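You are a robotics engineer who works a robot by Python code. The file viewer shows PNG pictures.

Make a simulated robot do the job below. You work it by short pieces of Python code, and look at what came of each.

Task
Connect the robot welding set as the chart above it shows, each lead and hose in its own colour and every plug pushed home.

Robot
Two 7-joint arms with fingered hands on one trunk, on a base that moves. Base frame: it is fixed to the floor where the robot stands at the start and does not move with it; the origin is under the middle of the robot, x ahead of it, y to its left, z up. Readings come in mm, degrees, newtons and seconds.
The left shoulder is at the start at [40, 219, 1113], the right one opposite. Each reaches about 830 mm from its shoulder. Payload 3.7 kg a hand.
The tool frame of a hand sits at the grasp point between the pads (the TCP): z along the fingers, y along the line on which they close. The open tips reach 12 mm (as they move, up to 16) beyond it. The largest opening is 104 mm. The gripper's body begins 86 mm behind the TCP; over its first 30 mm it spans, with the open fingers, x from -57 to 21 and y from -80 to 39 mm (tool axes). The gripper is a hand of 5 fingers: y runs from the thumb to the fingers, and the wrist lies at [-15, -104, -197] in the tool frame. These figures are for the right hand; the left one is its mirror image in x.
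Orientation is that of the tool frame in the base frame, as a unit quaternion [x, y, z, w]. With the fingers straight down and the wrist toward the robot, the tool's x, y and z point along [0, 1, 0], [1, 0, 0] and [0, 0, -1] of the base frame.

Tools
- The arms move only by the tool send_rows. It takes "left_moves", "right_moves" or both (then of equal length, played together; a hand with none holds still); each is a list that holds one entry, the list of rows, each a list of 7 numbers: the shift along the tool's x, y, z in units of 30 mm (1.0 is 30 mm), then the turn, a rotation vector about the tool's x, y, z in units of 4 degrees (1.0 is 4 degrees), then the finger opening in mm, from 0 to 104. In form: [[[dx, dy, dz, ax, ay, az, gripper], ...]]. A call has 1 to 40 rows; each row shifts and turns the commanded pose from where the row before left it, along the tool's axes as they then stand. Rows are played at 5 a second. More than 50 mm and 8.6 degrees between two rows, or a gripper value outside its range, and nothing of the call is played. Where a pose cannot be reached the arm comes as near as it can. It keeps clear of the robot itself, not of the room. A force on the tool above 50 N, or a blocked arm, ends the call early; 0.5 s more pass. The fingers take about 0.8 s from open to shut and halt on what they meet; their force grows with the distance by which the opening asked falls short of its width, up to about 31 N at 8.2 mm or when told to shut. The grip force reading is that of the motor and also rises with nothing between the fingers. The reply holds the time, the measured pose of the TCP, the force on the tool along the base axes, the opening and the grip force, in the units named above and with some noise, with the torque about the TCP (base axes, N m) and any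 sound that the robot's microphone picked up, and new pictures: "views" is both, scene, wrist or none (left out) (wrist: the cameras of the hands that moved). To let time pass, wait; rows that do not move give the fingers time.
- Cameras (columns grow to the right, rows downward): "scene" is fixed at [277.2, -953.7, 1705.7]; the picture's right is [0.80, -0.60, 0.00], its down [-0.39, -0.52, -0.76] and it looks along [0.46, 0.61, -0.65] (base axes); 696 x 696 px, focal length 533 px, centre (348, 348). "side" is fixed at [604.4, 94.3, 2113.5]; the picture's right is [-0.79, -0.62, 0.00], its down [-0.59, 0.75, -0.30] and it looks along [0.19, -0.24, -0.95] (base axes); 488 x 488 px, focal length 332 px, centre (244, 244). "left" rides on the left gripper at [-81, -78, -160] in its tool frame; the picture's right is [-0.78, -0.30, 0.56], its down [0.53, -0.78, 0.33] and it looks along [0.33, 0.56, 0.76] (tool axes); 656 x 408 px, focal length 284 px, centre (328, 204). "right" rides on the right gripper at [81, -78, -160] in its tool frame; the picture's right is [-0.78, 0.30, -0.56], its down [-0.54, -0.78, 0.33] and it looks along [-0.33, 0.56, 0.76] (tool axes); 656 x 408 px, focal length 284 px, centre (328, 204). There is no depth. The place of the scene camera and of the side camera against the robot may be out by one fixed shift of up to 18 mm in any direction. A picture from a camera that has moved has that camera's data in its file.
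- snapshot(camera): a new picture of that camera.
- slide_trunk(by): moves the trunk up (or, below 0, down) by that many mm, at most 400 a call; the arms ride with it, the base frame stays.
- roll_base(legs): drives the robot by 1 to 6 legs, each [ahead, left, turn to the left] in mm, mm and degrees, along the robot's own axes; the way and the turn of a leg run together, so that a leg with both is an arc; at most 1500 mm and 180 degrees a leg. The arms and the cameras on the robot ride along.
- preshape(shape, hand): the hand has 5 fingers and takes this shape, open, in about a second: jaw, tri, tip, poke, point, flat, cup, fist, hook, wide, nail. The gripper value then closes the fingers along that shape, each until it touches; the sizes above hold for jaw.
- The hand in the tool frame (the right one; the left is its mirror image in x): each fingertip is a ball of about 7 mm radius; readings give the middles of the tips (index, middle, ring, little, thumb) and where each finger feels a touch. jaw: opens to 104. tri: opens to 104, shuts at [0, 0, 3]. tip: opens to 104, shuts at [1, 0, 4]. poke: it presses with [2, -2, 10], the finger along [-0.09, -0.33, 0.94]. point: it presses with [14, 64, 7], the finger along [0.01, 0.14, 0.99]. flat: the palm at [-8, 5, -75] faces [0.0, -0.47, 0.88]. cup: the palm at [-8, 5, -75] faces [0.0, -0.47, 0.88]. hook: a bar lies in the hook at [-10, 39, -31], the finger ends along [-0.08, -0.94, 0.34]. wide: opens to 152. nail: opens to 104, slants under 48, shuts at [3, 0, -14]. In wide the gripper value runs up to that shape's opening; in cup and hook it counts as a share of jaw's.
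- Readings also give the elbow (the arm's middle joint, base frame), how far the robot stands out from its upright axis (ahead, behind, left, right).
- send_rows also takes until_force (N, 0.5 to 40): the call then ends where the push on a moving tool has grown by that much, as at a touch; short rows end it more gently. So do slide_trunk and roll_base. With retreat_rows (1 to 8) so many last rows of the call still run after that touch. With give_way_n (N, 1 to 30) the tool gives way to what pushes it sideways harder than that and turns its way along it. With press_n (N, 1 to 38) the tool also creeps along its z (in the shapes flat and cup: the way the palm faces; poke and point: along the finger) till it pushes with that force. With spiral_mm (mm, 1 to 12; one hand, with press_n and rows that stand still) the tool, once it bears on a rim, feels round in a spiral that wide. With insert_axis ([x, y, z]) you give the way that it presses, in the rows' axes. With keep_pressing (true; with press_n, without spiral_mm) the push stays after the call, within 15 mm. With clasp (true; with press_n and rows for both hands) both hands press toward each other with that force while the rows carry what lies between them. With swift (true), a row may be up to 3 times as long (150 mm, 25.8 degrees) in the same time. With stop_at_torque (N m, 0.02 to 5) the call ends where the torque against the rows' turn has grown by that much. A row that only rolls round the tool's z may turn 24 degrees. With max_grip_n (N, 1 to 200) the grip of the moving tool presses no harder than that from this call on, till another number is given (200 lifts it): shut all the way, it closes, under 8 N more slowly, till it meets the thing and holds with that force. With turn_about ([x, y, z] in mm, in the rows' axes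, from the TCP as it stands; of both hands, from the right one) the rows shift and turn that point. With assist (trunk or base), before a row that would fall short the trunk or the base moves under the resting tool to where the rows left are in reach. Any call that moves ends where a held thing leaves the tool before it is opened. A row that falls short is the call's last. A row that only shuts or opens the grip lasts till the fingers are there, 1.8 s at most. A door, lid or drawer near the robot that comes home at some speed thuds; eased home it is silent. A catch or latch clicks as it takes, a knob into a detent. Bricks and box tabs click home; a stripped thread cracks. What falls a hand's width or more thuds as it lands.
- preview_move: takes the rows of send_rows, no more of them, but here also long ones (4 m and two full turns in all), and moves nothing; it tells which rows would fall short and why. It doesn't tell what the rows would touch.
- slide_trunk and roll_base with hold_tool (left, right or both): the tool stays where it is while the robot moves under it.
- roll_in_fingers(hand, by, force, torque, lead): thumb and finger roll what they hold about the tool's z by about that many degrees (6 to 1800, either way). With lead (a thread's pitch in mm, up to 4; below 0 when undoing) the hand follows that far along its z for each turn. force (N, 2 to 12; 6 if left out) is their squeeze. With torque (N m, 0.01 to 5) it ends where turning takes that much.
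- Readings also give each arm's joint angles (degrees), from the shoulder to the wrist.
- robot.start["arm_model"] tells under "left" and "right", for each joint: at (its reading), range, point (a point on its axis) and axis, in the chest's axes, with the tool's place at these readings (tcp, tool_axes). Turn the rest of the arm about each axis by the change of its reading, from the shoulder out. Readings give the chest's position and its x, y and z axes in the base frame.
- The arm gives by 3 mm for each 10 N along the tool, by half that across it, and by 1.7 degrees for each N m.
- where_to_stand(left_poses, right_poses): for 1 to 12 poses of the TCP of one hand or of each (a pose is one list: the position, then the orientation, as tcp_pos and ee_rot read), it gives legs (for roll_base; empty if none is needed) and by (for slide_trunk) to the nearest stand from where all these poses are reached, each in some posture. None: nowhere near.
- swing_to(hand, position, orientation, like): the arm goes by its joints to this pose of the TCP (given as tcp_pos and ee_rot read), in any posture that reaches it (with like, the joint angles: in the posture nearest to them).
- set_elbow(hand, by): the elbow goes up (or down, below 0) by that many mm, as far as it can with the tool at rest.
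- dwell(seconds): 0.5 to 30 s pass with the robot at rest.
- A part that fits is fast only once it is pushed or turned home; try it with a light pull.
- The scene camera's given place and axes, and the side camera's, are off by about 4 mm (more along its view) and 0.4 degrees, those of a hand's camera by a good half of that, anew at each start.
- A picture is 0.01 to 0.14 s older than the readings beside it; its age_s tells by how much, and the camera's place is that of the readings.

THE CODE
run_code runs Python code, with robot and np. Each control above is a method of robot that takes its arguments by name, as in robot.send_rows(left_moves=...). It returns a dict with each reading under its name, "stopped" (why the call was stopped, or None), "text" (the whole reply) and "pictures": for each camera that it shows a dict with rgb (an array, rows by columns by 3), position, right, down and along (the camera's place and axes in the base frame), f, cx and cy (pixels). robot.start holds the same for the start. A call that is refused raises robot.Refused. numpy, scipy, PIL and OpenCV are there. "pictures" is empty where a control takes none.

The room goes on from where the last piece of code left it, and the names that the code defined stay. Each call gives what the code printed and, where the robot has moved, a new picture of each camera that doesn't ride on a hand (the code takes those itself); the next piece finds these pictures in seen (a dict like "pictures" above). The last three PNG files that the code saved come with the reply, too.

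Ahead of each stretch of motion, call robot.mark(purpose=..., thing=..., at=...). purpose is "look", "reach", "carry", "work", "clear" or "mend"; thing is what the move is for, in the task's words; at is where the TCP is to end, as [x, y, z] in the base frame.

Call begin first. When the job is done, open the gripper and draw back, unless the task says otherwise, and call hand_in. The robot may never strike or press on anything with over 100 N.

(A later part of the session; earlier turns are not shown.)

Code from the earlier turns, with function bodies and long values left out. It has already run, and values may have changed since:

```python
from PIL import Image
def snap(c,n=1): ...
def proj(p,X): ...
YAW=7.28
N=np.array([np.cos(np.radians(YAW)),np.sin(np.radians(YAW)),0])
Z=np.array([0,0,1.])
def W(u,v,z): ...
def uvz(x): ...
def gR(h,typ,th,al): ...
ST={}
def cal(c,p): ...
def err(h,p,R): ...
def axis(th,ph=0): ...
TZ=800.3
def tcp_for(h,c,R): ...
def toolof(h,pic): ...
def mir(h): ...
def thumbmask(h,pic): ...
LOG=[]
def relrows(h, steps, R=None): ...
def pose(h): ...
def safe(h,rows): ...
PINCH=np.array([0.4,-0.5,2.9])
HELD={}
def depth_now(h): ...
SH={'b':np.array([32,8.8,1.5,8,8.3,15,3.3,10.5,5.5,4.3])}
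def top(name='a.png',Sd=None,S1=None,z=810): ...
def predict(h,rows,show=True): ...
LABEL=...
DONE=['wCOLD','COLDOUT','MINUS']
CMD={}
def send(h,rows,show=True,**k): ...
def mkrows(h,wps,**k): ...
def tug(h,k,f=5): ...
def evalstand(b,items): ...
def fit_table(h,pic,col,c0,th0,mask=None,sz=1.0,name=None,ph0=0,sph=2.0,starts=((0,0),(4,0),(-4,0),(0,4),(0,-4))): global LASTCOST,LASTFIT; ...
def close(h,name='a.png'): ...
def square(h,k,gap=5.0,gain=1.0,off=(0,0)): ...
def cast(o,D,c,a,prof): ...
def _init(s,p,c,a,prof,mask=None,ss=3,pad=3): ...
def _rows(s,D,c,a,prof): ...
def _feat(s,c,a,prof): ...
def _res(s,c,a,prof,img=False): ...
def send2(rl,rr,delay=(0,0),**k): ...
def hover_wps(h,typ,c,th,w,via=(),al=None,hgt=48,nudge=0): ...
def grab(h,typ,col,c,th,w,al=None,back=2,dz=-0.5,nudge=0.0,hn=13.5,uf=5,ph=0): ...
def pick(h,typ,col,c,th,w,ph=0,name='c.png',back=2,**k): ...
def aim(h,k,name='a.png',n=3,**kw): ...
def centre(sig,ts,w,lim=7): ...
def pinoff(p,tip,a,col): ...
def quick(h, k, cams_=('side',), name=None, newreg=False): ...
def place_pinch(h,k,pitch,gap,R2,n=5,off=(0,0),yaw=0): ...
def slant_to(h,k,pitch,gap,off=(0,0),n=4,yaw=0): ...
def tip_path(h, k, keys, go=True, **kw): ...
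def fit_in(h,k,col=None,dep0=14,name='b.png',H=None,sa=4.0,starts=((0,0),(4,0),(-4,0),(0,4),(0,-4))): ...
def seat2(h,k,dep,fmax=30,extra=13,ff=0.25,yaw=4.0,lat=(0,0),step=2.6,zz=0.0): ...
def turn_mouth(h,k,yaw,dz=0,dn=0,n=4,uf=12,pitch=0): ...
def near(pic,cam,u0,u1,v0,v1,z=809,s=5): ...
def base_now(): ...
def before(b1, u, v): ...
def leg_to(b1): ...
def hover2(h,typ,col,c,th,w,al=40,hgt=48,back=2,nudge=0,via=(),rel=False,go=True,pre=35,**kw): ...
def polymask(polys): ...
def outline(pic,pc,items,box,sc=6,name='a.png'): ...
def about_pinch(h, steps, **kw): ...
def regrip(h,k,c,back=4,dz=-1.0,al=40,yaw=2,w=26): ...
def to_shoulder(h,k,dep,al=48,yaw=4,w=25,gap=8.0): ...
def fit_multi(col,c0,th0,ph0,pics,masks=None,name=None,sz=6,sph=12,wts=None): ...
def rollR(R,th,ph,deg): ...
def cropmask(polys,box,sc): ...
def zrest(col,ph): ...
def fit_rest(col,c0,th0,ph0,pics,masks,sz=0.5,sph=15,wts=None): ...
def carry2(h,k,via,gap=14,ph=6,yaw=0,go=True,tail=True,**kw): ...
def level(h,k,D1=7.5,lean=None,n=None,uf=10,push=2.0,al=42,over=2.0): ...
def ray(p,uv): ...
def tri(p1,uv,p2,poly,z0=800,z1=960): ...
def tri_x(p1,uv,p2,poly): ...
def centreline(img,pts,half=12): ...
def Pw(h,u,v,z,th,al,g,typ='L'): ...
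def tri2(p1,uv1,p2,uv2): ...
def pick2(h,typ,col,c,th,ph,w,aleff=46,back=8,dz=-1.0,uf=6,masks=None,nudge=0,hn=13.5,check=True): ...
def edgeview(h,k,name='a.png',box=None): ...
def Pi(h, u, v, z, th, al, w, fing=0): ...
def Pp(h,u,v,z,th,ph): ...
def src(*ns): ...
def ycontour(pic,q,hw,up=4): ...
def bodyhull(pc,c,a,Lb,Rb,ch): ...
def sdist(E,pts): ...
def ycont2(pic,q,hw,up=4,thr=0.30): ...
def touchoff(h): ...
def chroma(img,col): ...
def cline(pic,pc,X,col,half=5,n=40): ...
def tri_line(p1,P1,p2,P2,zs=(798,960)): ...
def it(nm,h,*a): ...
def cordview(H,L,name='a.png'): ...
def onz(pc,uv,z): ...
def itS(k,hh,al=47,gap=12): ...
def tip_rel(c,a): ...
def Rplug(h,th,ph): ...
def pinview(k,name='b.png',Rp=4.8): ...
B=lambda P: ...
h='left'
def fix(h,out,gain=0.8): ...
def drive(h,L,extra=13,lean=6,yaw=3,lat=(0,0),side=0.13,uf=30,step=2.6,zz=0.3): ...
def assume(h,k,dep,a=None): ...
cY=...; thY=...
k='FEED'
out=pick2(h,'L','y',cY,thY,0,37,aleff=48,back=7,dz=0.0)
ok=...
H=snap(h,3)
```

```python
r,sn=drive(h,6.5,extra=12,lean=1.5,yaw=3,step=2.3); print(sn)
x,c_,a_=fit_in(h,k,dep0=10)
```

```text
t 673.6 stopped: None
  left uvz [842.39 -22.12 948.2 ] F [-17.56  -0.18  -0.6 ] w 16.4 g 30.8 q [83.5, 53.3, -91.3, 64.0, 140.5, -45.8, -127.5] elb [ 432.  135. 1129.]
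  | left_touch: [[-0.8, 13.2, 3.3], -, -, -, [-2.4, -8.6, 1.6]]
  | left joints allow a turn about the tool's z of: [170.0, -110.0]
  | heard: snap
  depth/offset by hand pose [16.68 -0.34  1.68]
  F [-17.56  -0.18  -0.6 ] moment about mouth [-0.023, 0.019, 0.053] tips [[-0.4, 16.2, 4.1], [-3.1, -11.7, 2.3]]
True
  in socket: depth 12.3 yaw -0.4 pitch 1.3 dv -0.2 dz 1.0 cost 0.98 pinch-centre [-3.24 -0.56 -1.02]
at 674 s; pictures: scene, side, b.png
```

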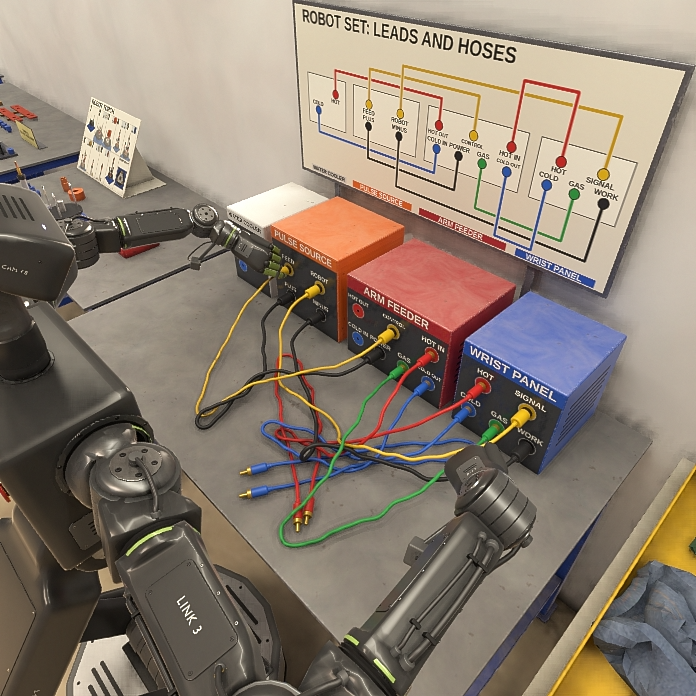

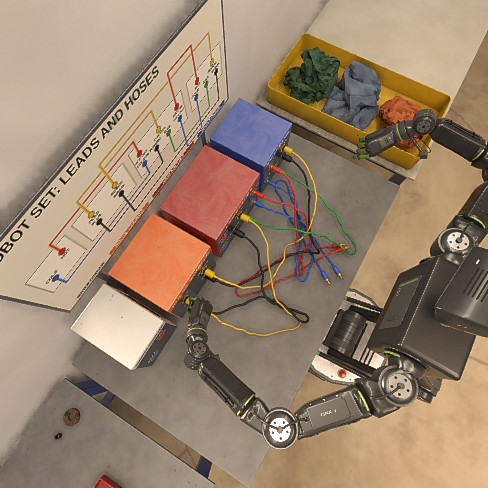

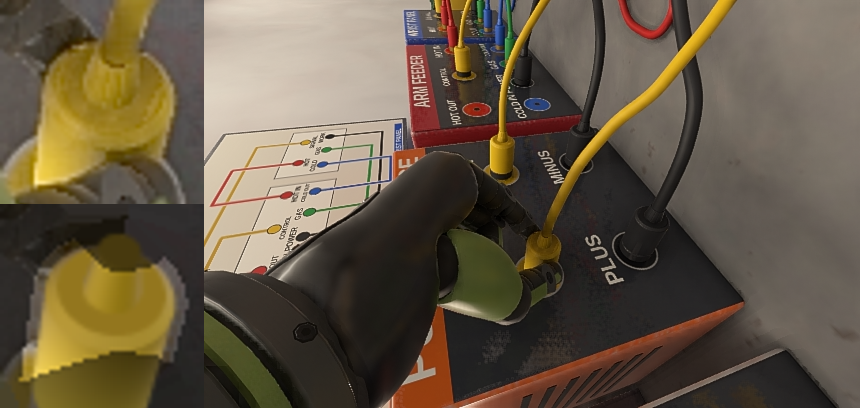

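```python
r,dep=tug(h,k); x,c_,a_=fit_in(h,k,dep0=10)
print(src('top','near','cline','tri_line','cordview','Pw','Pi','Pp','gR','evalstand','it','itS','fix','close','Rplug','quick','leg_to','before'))
top('a.png')
```

```text
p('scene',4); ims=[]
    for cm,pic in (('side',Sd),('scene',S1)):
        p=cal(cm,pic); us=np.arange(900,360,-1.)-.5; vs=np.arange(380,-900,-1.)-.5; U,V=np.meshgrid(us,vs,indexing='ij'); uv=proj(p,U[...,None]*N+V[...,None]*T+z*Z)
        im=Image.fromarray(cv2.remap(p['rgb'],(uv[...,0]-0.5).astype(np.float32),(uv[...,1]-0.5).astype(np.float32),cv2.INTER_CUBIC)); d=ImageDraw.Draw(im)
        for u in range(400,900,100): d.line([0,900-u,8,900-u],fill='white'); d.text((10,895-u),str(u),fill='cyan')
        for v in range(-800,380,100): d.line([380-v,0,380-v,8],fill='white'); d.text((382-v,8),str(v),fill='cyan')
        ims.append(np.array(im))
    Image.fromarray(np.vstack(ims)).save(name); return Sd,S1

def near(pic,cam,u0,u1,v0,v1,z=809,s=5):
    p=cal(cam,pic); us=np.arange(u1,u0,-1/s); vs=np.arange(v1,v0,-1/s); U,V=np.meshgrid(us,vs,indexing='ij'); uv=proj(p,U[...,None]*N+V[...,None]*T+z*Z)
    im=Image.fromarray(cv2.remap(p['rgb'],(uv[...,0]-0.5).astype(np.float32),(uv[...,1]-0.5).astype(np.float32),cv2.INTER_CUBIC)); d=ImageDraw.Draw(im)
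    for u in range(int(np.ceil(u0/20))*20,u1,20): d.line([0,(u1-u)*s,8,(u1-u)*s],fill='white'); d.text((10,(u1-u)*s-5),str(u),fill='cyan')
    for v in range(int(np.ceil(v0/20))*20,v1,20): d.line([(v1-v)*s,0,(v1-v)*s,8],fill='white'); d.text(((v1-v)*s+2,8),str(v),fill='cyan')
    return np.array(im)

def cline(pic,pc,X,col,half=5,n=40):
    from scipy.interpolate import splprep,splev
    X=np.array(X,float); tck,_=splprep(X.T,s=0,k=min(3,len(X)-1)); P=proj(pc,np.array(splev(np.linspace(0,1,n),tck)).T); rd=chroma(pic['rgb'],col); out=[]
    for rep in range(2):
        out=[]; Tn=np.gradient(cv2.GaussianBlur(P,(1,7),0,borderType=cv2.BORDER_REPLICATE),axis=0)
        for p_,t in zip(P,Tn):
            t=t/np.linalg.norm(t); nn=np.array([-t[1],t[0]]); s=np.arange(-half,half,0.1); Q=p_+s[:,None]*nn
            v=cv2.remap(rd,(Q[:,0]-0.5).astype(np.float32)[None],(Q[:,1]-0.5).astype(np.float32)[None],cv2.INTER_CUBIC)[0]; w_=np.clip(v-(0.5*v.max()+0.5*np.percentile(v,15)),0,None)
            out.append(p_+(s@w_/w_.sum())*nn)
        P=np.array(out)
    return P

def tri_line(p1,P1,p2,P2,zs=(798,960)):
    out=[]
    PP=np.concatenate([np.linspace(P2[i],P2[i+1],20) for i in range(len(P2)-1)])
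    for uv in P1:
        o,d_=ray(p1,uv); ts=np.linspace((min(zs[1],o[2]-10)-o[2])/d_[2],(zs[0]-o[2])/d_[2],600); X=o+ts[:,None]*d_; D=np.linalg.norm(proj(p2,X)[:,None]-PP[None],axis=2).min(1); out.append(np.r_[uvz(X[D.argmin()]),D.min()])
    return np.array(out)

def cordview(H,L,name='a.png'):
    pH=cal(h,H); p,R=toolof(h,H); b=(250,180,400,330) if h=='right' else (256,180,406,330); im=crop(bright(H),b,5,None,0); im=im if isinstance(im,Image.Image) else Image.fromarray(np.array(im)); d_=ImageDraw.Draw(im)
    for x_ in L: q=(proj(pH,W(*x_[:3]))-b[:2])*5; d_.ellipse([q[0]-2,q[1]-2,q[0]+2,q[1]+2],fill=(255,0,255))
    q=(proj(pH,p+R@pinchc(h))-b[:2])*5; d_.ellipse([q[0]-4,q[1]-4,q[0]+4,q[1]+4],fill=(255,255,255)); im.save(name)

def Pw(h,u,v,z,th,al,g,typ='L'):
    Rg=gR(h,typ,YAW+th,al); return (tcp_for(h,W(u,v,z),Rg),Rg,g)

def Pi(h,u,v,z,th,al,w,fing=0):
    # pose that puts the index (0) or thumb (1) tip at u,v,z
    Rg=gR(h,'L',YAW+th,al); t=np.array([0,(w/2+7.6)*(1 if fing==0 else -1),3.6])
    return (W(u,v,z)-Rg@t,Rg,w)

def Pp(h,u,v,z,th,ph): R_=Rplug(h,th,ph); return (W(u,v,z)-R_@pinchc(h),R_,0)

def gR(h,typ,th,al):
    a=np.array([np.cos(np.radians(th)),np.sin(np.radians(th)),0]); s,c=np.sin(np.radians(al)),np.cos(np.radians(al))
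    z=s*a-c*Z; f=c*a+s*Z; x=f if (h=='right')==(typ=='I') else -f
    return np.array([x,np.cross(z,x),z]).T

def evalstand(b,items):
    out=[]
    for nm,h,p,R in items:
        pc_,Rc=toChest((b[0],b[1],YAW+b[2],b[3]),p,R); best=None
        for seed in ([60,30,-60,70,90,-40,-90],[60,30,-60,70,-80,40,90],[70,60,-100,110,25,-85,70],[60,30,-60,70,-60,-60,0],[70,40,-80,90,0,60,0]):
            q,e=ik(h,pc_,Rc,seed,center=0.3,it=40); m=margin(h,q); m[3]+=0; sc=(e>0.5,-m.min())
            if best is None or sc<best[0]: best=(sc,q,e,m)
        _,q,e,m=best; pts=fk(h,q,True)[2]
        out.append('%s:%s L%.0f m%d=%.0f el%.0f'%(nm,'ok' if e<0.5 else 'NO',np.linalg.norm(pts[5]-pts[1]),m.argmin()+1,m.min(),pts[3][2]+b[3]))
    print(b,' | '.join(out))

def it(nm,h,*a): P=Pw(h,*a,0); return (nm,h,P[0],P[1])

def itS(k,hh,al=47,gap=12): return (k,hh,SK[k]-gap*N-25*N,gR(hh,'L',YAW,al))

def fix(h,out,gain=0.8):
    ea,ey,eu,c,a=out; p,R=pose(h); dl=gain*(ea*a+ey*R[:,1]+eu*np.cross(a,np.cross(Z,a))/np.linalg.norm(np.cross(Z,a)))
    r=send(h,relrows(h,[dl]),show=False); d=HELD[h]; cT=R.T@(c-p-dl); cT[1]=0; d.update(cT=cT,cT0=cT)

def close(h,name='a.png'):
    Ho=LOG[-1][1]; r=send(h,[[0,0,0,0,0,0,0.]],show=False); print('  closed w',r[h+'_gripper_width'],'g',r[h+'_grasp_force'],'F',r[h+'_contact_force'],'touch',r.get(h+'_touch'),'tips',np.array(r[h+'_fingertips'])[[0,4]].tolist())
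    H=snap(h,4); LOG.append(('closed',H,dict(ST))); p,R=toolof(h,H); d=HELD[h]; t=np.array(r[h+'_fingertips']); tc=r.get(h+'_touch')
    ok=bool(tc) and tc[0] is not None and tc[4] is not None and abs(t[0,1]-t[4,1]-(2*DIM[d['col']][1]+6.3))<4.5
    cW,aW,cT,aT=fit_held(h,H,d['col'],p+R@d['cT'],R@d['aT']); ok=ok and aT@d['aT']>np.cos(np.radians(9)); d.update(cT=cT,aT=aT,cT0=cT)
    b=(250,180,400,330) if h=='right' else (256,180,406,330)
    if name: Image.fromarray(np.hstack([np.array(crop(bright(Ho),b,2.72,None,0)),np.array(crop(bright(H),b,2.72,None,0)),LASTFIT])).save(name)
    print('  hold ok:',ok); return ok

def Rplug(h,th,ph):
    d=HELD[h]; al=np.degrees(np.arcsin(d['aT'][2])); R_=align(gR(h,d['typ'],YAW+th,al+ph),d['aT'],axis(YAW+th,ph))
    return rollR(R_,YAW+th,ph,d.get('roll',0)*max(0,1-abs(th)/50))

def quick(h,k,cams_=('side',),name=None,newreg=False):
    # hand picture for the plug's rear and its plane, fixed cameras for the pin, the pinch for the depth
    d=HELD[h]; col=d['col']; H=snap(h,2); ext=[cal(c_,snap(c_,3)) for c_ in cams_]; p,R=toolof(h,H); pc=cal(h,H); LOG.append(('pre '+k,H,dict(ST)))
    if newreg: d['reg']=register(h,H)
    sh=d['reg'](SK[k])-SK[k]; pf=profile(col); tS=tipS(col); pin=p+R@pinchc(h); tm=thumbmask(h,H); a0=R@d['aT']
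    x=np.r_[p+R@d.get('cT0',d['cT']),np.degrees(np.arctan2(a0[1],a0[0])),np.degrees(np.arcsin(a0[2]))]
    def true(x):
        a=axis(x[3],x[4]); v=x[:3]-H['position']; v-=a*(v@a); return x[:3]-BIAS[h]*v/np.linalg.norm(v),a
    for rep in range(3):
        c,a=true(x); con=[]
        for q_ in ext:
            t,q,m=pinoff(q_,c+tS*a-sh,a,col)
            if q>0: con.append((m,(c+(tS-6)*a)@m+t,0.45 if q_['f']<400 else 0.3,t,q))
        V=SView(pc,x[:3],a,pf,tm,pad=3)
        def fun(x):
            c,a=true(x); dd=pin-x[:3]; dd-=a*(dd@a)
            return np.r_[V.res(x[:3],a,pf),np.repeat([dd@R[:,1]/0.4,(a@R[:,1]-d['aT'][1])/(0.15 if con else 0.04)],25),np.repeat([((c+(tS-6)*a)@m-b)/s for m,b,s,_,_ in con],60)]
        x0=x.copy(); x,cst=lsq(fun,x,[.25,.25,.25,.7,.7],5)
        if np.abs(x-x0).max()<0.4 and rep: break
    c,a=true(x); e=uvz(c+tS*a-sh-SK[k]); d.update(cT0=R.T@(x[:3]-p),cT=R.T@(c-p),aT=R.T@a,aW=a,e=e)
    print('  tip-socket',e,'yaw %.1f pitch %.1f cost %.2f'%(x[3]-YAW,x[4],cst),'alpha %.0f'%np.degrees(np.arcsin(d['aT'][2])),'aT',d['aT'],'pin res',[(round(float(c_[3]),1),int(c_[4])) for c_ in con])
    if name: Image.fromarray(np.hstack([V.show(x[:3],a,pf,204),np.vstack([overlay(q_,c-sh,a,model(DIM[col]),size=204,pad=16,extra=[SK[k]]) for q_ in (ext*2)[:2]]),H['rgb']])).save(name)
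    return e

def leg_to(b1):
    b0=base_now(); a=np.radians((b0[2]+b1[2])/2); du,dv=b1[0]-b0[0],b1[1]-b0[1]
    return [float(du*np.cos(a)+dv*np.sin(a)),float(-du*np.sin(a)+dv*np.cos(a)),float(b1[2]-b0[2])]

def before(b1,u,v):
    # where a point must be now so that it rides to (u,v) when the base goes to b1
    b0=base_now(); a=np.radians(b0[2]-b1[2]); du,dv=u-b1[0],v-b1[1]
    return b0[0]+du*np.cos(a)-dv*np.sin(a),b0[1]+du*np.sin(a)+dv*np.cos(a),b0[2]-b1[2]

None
at 675 s; pictures: scene, side, b.png, a.png
```

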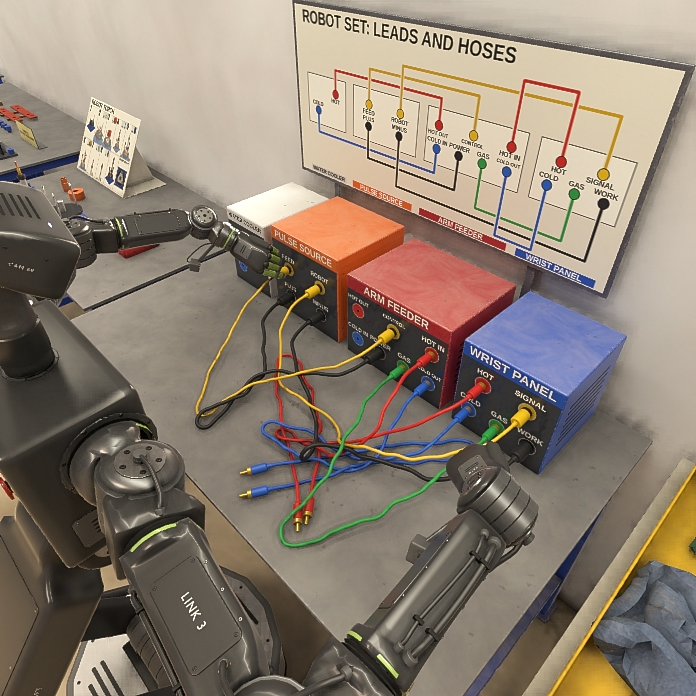

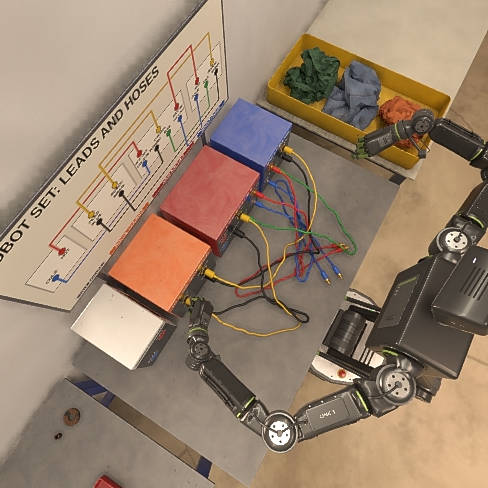

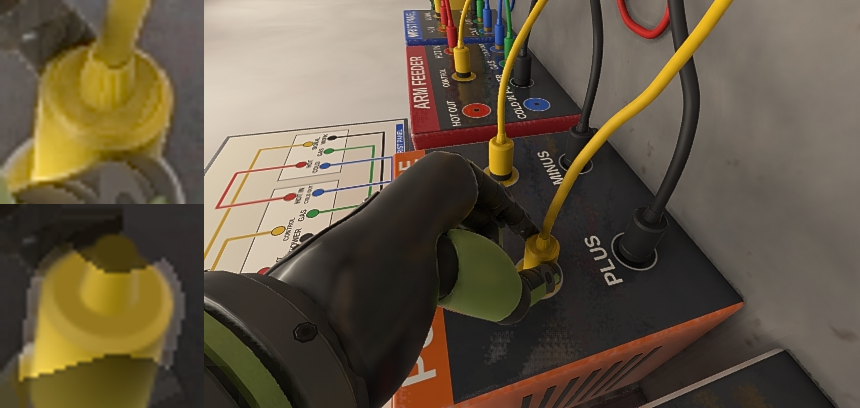

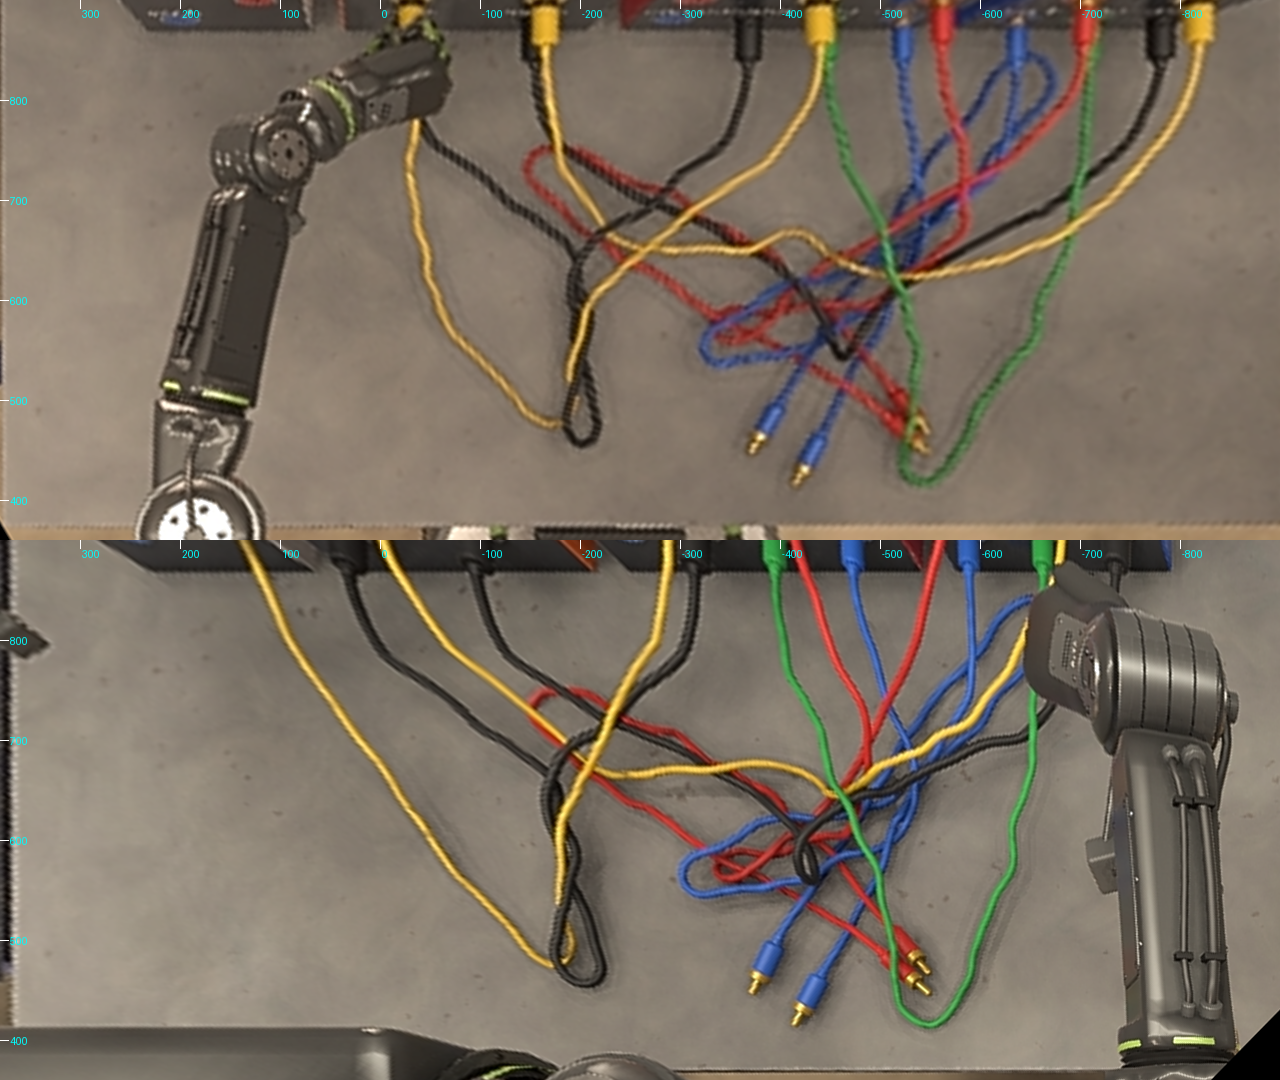

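```python
print('F',uvz(np.array(ST[h+'_contact_force'])),'dep',dep,'fit',x)
Sd=snap('side',10); S1=snap('scene',10)
Image.fromarray(np.hstack([near(Sd,'side',400,860,-700,-280,809,2),near(S1,'scene',400,860,-700,-280,809,2)])[:, :1680]).resize((1596,874)).save('a.png')
print(base_now())
```

```text
F [ 5.93  0.65 -0.4 ] dep 14.935864357086235 fit [12.03  0.25  1.82  0.37  1.2 ]
(np.float64(185.98087769000588), np.float64(-329.2211310557921), -0.1800000000000006)
at 675 s; pictures: a.png
```

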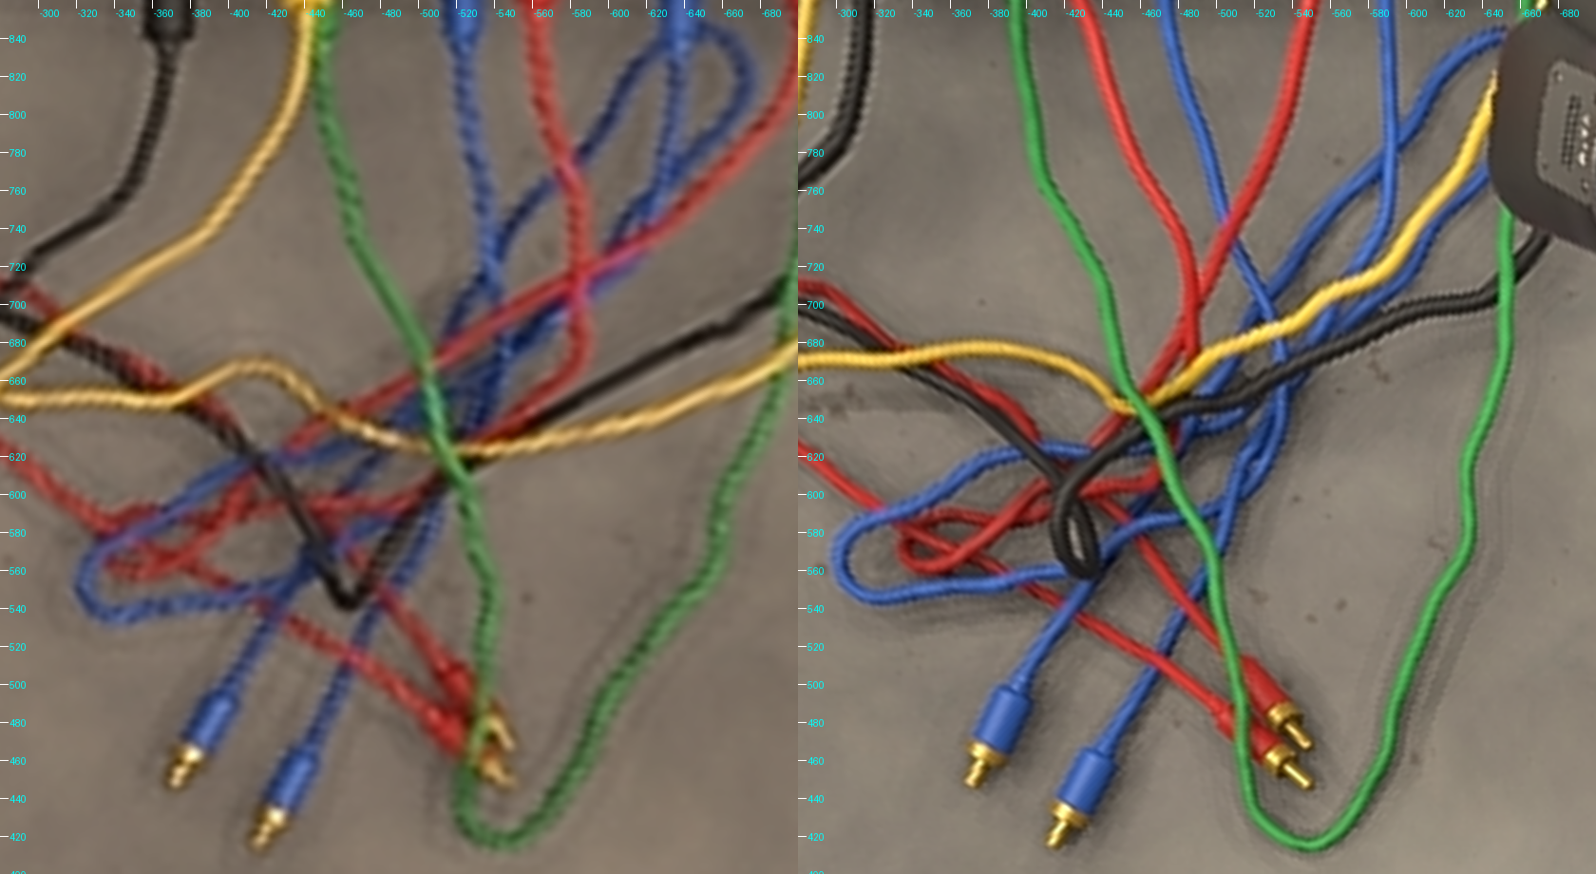

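```python
DONE.append('FEED')
for b in [(186,-329,0,1150),(100,-329,0,1150),(186,-150,0,1150),(100,-150,0,1150),(186,-500,0,1150),(100,-500,0,1150),(186,50,0,1150)]:
    evalstand(b,[it('r150',"right",485,-392,809,150,47),it('l150',"left",485,-392,809,150,47),it('r150a30',"right",485,-392,809,150,30),it('l150a30',"left",485,-392,809,150,30),itS('cCOLD','left'),itS('cCOLD','right')])
print(robot.start['arm_model']['right'] if 0 else [(j['range']) for j in robot.start['arm_model']['right']['joints']] if 'joints' in robot.start['arm_model']['right'] else robot.start['arm_model']['right'].keys())
```

```text
(186, -329, 0, 1150) r150:ok L503 m6=10 el1080 | l150:NO L437 m2=2 el859 | r150a30:ok L464 m6=16 el1106 | l150a30:NO L420 m2=2 el860 | cCOLD:NO L607 m4=19 el1091 | cCOLD:NO L588 m2=2 el1032
(100, -329, 0, 1150) r150:ok L578 m6=2 el1093 | l150:NO L569 m2=2 el1098 | r150a30:ok L538 m6=8 el1103 | l150a30:NO L488 m2=2 el880 | cCOLD:NO L606 m4=20 el1095 | cCOLD:NO L600 m2=2 el1061
(186, -150, 0, 1150) r150:ok L471 m6=6 el1106 | l150:NO L539 m2=2 el1042 | r150a30:ok L420 m6=12 el1120 | l150a30:NO L522 m2=2 el1030 | cCOLD:ok L545 m4=59 el1037 | cCOLD:NO L596 m2=2 el1043
(100, -150, 0, 1150) r150:ok L551 m6=2 el1109 | l150:NO L557 m2=2 el1051 | r150a30:ok L500 m6=8 el1123 | l150a30:NO L544 m2=2 el1035 | cCOLD:NO L610 m4=12 el1061 | cCOLD:NO L605 m2=2 el1067
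(186, -500, 0, 1150) r150:ok L585 m6=2 el1049 | l150:ok L466 m6=6 el1132 | r150a30:ok L560 m2=7 el1074 | l150a30:ok L408 m6=15 el1160 | cCOLD:NO L607 m4=19 el1093 | cCOLD:NO L576 m2=2 el1046
(100, -500, 0, 1150) r150:NO L560 m6=2 el1026 | l150:ok L530 m6=2 el1117 | r150a30:NO L564 m6=2 el1047 | l150a30:ok L472 m6=13 el1152 | cCOLD:NO L607 m4=19 el1074 | cCOLD:NO L584 m2=2 el1039
(186, 50, 0, 1150) r150:ok L513 m6=10 el965 | l150:NO L521 m2=2 el1004 | r150a30:ok L455 m2=8 el945 | l150a30:NO L559 m2=2 el1021 | cCOLD:ok L497 m2=62 el1025 | cCOLD:ok L558 m2=22 el1063
dict_keys(['at', 'range', 'point', 'axis', 'slides', 'tcp', 'tool_axes'])
at 675 s; pictures: none, as the robot has not moved
```

```python
for b in [(186,-329,0,1150),(186,-150,0,1150)]:
    evalstand(b,[it('s1 a%d'%al,"left",485,-392,809,-30,al) for al in (0,15,30)]+[it('s2 a%d'%al,"left",450,-428,809,-28,al) for al in (0,15)])
    evalstand(b,[it('p%d'%v,"left",u,v,z,th,15) for u,v,z,th in ((440,-300,850,-55),(420,-100,910,-72),(380,100,970,-75),(330,300,1020,-75),(300,450,1050,-75))])
evalstand((186,-150,0,1150),[it('lay',"left",520,250,809,-100,15),it('re',"left",520,250,809,80,47),it('re60',"left",520,250,809,60,47),it('trail l',"left",490,-340,809,-70,47),it('trail r',"right",490,-340,809,-70,47),itS('COLDIN','left'),itS('COLDIN','right')])
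print([l for l in ST['text'].split('\n') if 'stands out' in l or 'ahead' in l])
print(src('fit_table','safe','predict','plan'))
```

```text
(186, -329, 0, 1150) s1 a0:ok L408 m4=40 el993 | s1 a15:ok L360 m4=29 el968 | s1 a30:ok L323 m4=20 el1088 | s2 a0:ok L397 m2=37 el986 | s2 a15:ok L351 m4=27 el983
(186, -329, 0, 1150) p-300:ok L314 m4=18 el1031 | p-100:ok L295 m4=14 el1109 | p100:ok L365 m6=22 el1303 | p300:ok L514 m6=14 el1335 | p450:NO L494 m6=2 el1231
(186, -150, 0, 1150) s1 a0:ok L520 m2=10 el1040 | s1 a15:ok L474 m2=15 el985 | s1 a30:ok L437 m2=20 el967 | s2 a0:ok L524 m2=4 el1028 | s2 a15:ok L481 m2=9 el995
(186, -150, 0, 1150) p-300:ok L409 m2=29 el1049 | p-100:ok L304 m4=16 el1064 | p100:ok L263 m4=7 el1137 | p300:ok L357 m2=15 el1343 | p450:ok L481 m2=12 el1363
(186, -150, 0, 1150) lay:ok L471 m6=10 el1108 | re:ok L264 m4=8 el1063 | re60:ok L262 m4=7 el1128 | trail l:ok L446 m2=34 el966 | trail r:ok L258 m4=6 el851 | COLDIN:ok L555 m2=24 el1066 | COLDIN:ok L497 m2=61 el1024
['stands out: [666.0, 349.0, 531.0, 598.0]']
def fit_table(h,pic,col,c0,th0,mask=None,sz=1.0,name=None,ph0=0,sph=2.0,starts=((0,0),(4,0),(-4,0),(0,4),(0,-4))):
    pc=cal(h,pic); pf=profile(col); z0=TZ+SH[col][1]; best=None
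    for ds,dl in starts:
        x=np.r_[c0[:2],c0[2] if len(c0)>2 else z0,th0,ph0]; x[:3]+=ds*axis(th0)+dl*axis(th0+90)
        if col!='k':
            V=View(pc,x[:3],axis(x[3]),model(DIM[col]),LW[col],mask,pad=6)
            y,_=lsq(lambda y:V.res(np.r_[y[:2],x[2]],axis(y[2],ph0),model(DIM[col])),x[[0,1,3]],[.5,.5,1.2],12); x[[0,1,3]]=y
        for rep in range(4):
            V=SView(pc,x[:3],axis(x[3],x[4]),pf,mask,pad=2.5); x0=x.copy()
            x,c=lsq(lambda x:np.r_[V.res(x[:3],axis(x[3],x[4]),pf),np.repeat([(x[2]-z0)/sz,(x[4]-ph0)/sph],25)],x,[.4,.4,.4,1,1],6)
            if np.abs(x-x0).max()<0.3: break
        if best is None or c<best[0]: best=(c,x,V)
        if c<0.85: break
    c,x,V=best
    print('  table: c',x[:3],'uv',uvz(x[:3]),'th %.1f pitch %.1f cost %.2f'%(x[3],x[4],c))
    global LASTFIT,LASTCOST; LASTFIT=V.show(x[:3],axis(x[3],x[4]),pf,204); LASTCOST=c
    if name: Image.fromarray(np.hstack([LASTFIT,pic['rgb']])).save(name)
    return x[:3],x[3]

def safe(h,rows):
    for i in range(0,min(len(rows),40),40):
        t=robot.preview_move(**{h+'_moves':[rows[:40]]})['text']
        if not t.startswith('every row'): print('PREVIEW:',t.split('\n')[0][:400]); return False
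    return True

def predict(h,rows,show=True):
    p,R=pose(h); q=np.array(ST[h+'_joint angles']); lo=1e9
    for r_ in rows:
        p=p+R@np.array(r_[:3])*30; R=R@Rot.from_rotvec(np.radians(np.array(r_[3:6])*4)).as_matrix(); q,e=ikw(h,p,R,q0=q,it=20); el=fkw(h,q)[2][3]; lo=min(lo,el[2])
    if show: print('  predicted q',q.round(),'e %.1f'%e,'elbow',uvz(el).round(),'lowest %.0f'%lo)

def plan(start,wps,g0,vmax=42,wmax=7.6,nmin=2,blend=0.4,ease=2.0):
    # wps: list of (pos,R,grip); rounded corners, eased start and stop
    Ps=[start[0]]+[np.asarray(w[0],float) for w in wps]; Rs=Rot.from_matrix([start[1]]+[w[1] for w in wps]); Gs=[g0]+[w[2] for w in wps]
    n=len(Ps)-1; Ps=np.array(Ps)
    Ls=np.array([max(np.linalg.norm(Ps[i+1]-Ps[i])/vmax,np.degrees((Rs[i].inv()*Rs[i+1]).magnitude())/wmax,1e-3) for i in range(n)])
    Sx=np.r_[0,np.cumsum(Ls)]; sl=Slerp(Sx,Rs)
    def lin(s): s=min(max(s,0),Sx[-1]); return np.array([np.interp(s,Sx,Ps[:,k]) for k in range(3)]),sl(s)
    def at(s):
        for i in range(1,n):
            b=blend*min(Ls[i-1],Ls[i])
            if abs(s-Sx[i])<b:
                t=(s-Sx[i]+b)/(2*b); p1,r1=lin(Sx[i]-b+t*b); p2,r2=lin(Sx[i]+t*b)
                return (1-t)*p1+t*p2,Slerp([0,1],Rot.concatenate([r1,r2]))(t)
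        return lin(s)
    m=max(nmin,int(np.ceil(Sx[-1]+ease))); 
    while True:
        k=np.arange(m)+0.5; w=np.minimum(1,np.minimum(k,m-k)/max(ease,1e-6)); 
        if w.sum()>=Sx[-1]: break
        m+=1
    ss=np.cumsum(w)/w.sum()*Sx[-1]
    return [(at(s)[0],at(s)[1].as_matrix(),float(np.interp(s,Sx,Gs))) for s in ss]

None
at 675 s; pictures: none, as the robot has not moved
```

```python
h='left'; CMD[h]=None
cb=W(482,-390,809.3); thb=YAW+150
H=hover2(h,'L','b',cb,thb-180,34,al=12,hgt=50,back=-5,via=[(740,-40,1020,-5),(570,-290,990,-24)],pre=40,rel=True)
if H is not None:
    cb,thb=fit_table(h,H,'b',cb,thb,mask=thumbmask(h,H),sz=1,sph=4,name='a.png')
```

```text
predicted q [ 102.   16. -122.  118.   96.  -21.  -31.] e 0.0 elbow [ 538.  -37. 1207.] lowest 1129
t 682.8 stopped: None
  left uvz [ 480.45 -394.76  866.1 ] F [-1.2   0.86  0.4 ] w 34.3 g 0.0 q [101.8, 16.8, -121.1, 118.9, 95.5, -21.6, -31.1] elb [ 533.  -35. 1208.]
  | left joints allow a turn about the tool's z of: [180.0, 0.0]
  table: c [ 527.25 -321.86  810.64] uv [ 482.21 -386.08  810.64] th 158.1 pitch -5.3 cost 0.79
at 683 s; pictures: scene, side, a.png
```

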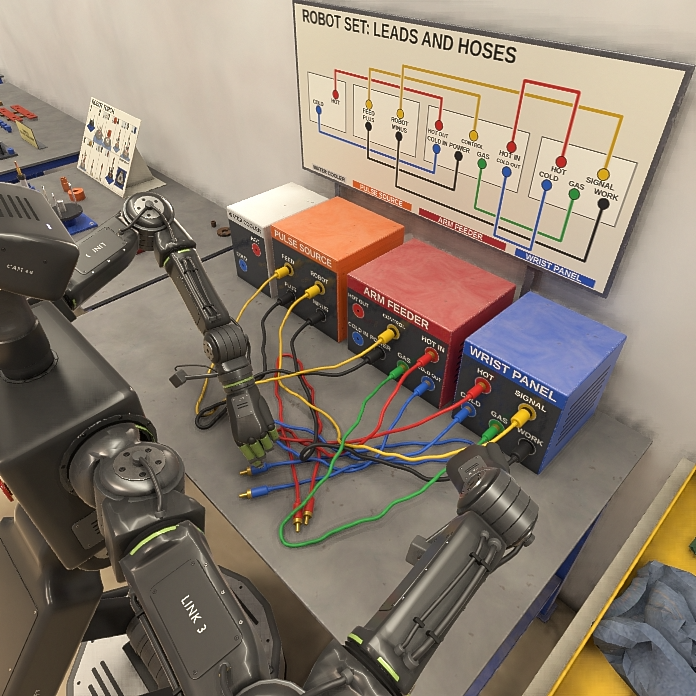

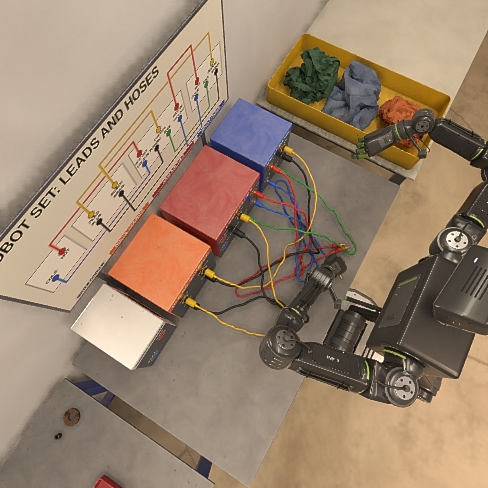

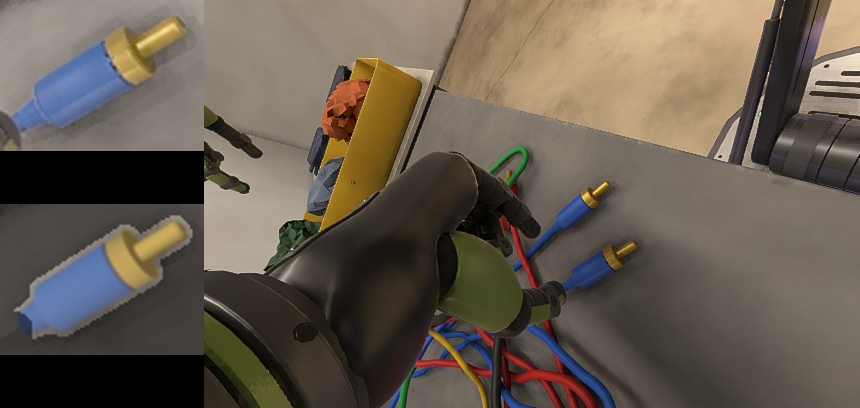

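```python
def pickrev(h,col,c,th,w,al=12,back=4,dz=0.5,nudge=0,hn=13.5,uf=6):
    a=axis(th); Rg=gR(h,'L',th-180,al); tgt=c-back*a+dz*Z; tgt[2]=max(tgt[2],TZ+8.9); pt=tcp_for(h,tgt,Rg); y=Rg[:,1]
    p,R=pose(h); hgt=p[2]-pt[2]; CMD[h]=None
    wps=[(pt+max(hn+6,0.5*hgt)*Z+nudge*y,Rg,w)]
    if nudge: wps+=[(pt+hn*Z+nudge*y,Rg,w),(pt+0.65*hn*Z+0.2*nudge*y,Rg,w),(pt+0.3*hn*Z,Rg,w)]
    rows=mkrows(h,wps+[(pt,Rg,w)],vmax=5,wmax=5,ease=1,blend=0.25)
    if not safe(h,rows): return None
    r=send(h,rows,until_force=uf); err(h,pt,Rg)
    H=snap(h,4); LOG.append(('open '+col,H,dict(ST))); p,R=toolof(h,H); pc=cal(h,H)
    c_,th_=fit_table(h,H,col,c,th,mask=thumbmask(h,H),sz=1,sph=4,starts=((0,0),(3,0),(-3,0)))
    if LASTCOST<1.3 and np.linalg.norm(c_-c)<10: c,th=c_,th_
    a=axis(th); e=c-back*a+dz*Z-(p+R@(PINCH*mir(h))); print('  off: along %.1f side %.1f up %.1f'%(e@a,e@y,e[2]))
    cT=R.T@(c-p); cT[1]=0; HELD[h]=dict(col=col,typ='L',cT=cT,cT0=cT,aT=R.T@a,al=al)
    q=proj(pc,c).astype(int); b=np.array((q[0]-45,q[1]-50,q[0]+45,q[1]+50)); outline(H,pc,[(c,a,SH[col])],b,5,'a.png')
    return e@a,e@y,e[2],c,a
out=pickrev(h,'b',cb,thb,34,dz=0)
```

```text
t 685.5 stopped: None
  left uvz [ 484.61 -389.04  814.2 ] F [-0.58 -0.63  0.5 ] w 34.3 g 0.0 q [97.0, 15.0, -126.6, 115.4, 85.9, -17.2, -26.5] elb [ 543.  -43. 1175.]
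  | left joints allow a turn about the tool's z of: [0.0, 0.0]
  err uvz [-0.07 -0.01  0.06] rot [0.11 0.11 0.11]
  table: c [ 526.42 -322.36  811.98] uv [ 481.32 -386.47  811.98] th 157.7 pitch -5.0 cost 1.01
  off: along 0.5 side 0.8 up 1.3
at 686 s; pictures: scene, side, a.png
```

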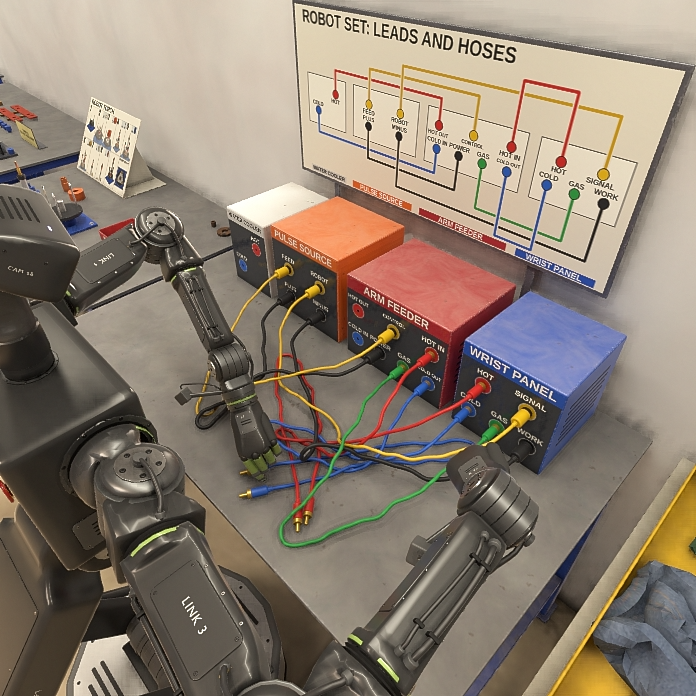

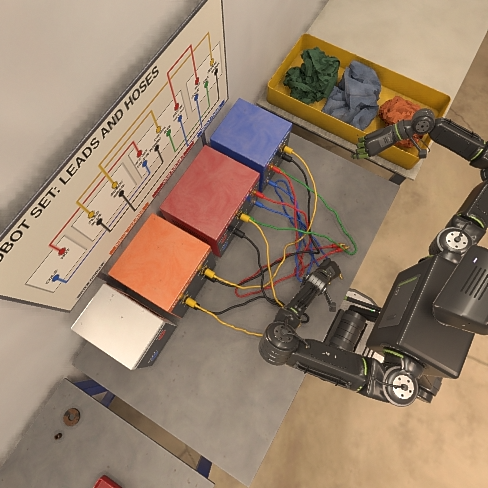

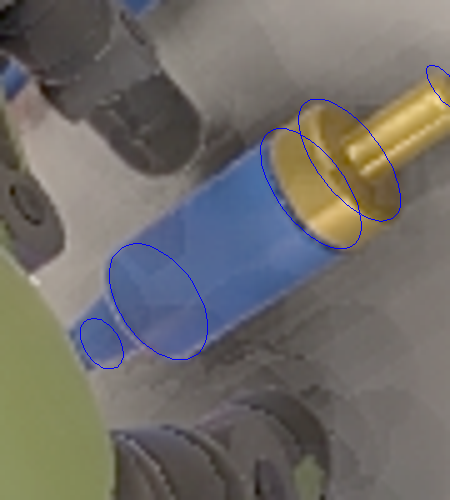

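```python
ok=close(h,'a.png')
CMD[h]=None
wps=[Pw(h,462,-372,824,-33,12,0),Pw(h,440,-300,850,-52,12,0),Pw(h,430,-100,905,-72,12,0),Pw(h,410,0,935,-74,12,0)]
rows=mkrows(h,wps,vmax=22,wmax=6); predict(h,rows); print(len(rows),safe(h,rows))
```

```text
closed w 12.1 g 31.1 F [-0.3, 0.3, -1.3] touch [[-1.1, 6.1, 4.7], None, None, None, [-0.2, -11.1, 1.6]] tips [[-1.5, 9.0, 4.2], [-0.4, -16.3, 2.3]]
  held: yaw 147.6 pitch -8.2 cost 1.17 | tool c [-1.52 -1.67  5.94] a [-0.996, -0.057, -0.064] pinch s=-0.3 off [ 0.29 -1.99 -2.71]
  hold ok: True
  predicted q [ 115.   90. -119.  125.  123. -101. -130.] e 0.0 elbow [ 253.  207. 1154.] lowest 1154
22 True
at 687 s; pictures: scene, side, a.png
```

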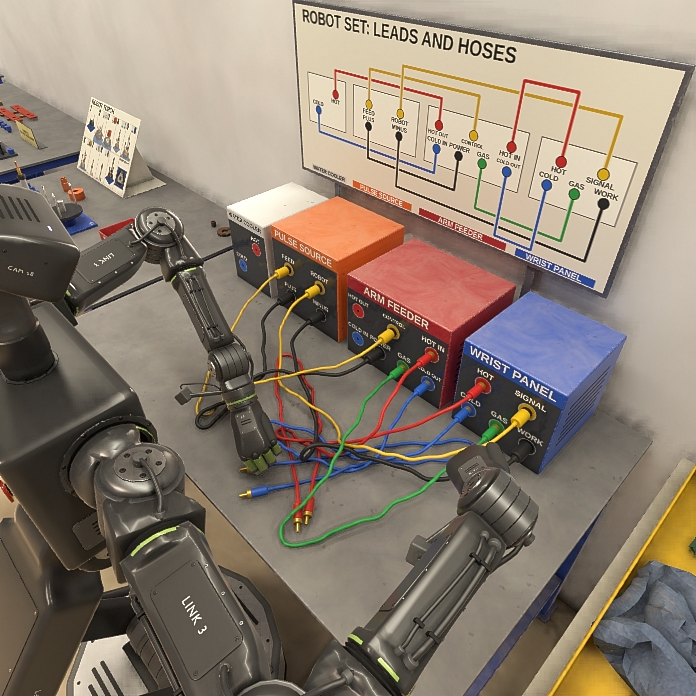

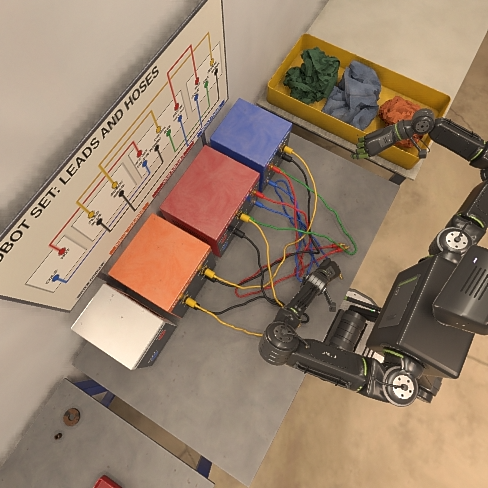

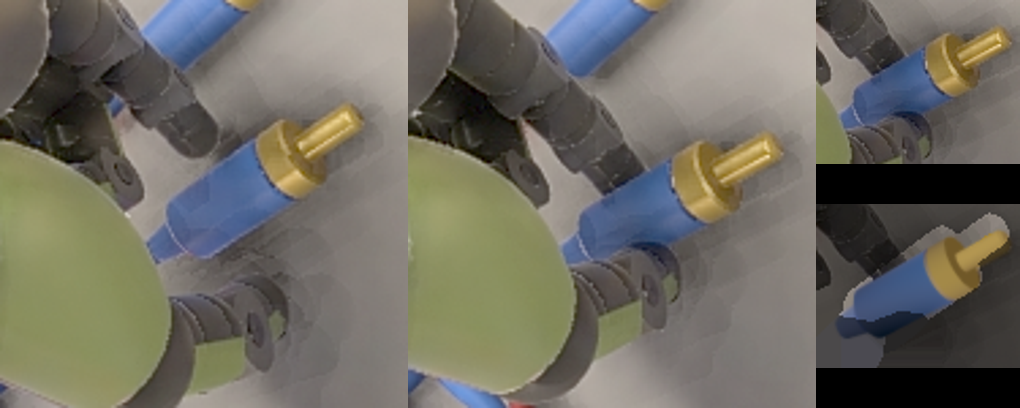

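```python
for th,al in ((-72,-10),(-60,-10),(-55,-15),(-45,-10)):
    CMD[h]=None
    wps=[Pw(h,462,-372,824,-33,10,0),Pw(h,440,-300,850,(th-33)/2,0,0),Pw(h,430,-100,905,th,al,0),Pw(h,410,0,935,th,al,0)]
    rows=mkrows(h,wps,vmax=22,wmax=6); print(th,al); predict(h,rows)
    rows=mkrows(h,wps+[Pw(h,330,280,1030,th,al,0)],vmax=30,wmax=6); predict(h,rows); print(len(rows),safe(h,rows))
print(robot.start['arm_model']['left']['range'])
```

```text
-72 -10
  predicted q [ 117.   75. -126.  127.  121. -101. -109.] e 0.0 elbow [ 325.  192. 1189.] lowest 1173
  predicted q [  30.  120.  -45.   99.  108. -113. -170.] e 10.7 elbow [ 171.  173. 1286.] lowest 1172
PREVIEW: left hand would fall short: row 19, 20, 21, 22, 23, 24, 25, 26, 27, 28 (row 19: joint 6 at its end (1 is at the shoulder); short by 6.0 mm and 0.0 degrees; another posture of the arm reaches the last pose; with assist the robot looks for a place from which the rows are in reach)
28 False
-60 -10
  predicted q [ 117.   79. -125.  125.  123.  -99. -102.] e 0.0 elbow [ 306.  198. 1180.] lowest 1176
  predicted q [  24.  120.  -44.   91.  115. -113. -167.] e 0.0 elbow [ 184.  173. 1292.] lowest 1158
27 True
-55 -15
  predicted q [ 117.   76. -127.  123.  124.  -98.  -96.] e 0.0 elbow [ 318.  194. 1185.] lowest 1178
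  predicted q [  21.  119.  -42.   91.  116. -113. -160.] e 0.0 elbow [ 192.  173. 1293.] lowest 1161
27 True
-45 -10
  predicted q [ 118.   84. -125.  123.  124.  -96.  -93.] e 0.0 elbow [ 280.  204. 1167.] lowest 1167
  predicted q [  22.  119.  -45.   84.  123. -113. -158.] e 0.0 elbow [ 192.  175. 1290.] lowest 1138
27 True
[[-66.0, 170.0], [-23.0, 147.0], [-147.0, 147.0], [2.0, 144.0], [-164.0, 164.0], [-115.0, 115.0], [-172.0, 172.0]]
at 687 s; pictures: scene, side
```

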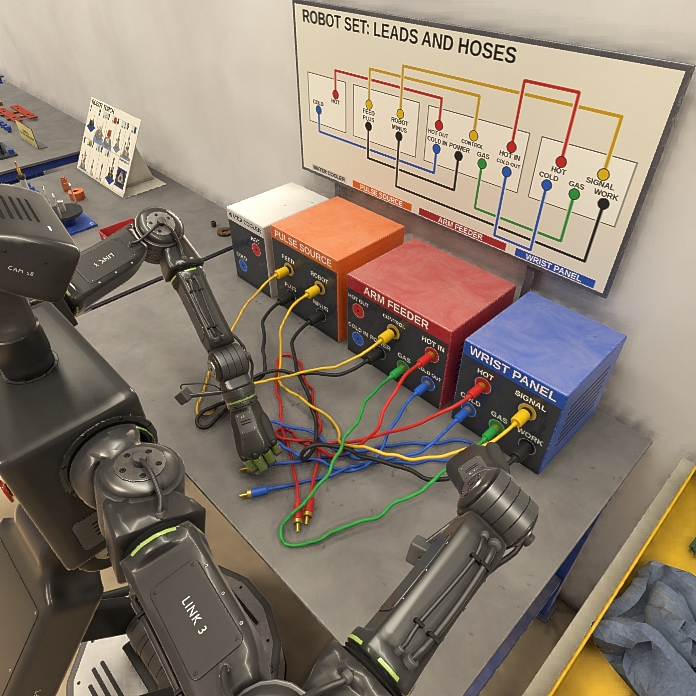

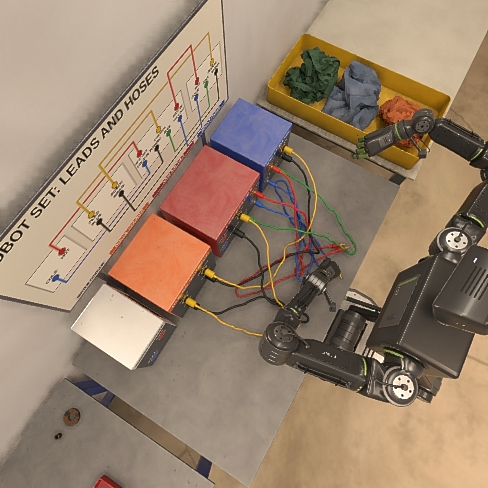

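```python
CMD[h]=None
wps=[Pw(h,462,-372,824,-33,10,0),Pw(h,435,-300,850,-45,0,0),Pw(h,415,-100,895,-56,-14,0),Pw(h,405,-20,910,-56,-14,0)]
rows=mkrows(h,wps,vmax=20,wmax=6); predict(h,rows)
if safe(h,rows):
    robot.mark(purpose="work",thing="draw the blue hose out of the tangle",at=list(wps[-1][0]))
    r=send(h,rows)
    Sd,S1=top('a.png'); H=snap(h,2); Image.fromarray(H['rgb']).save('b.png')
```

```text
predicted q [ 114.   73. -129.  125.  122.  -91.  -96.] e 0.0 elbow [ 333.  189. 1186.] lowest 1178
t 691.8 stopped: None
  left uvz [403.13 -21.46 913.4 ] F [ 1.65 -5.25 -0.7 ] w 7.6 g 31.3 q [107.6, 74.8, -121.6, 125.8, 120.6, -92.6, -94.8] elb [ 329.  191. 1177.]
  | left_touch: [[-1.7, 6.9, 3.6], -, -, -, [-0.6, -9.7, 2.1]]
  | left joints allow a turn about the tool's z of: [110.0, -80.0]
at 693 s; pictures: scene, side, a.png, b.png
```

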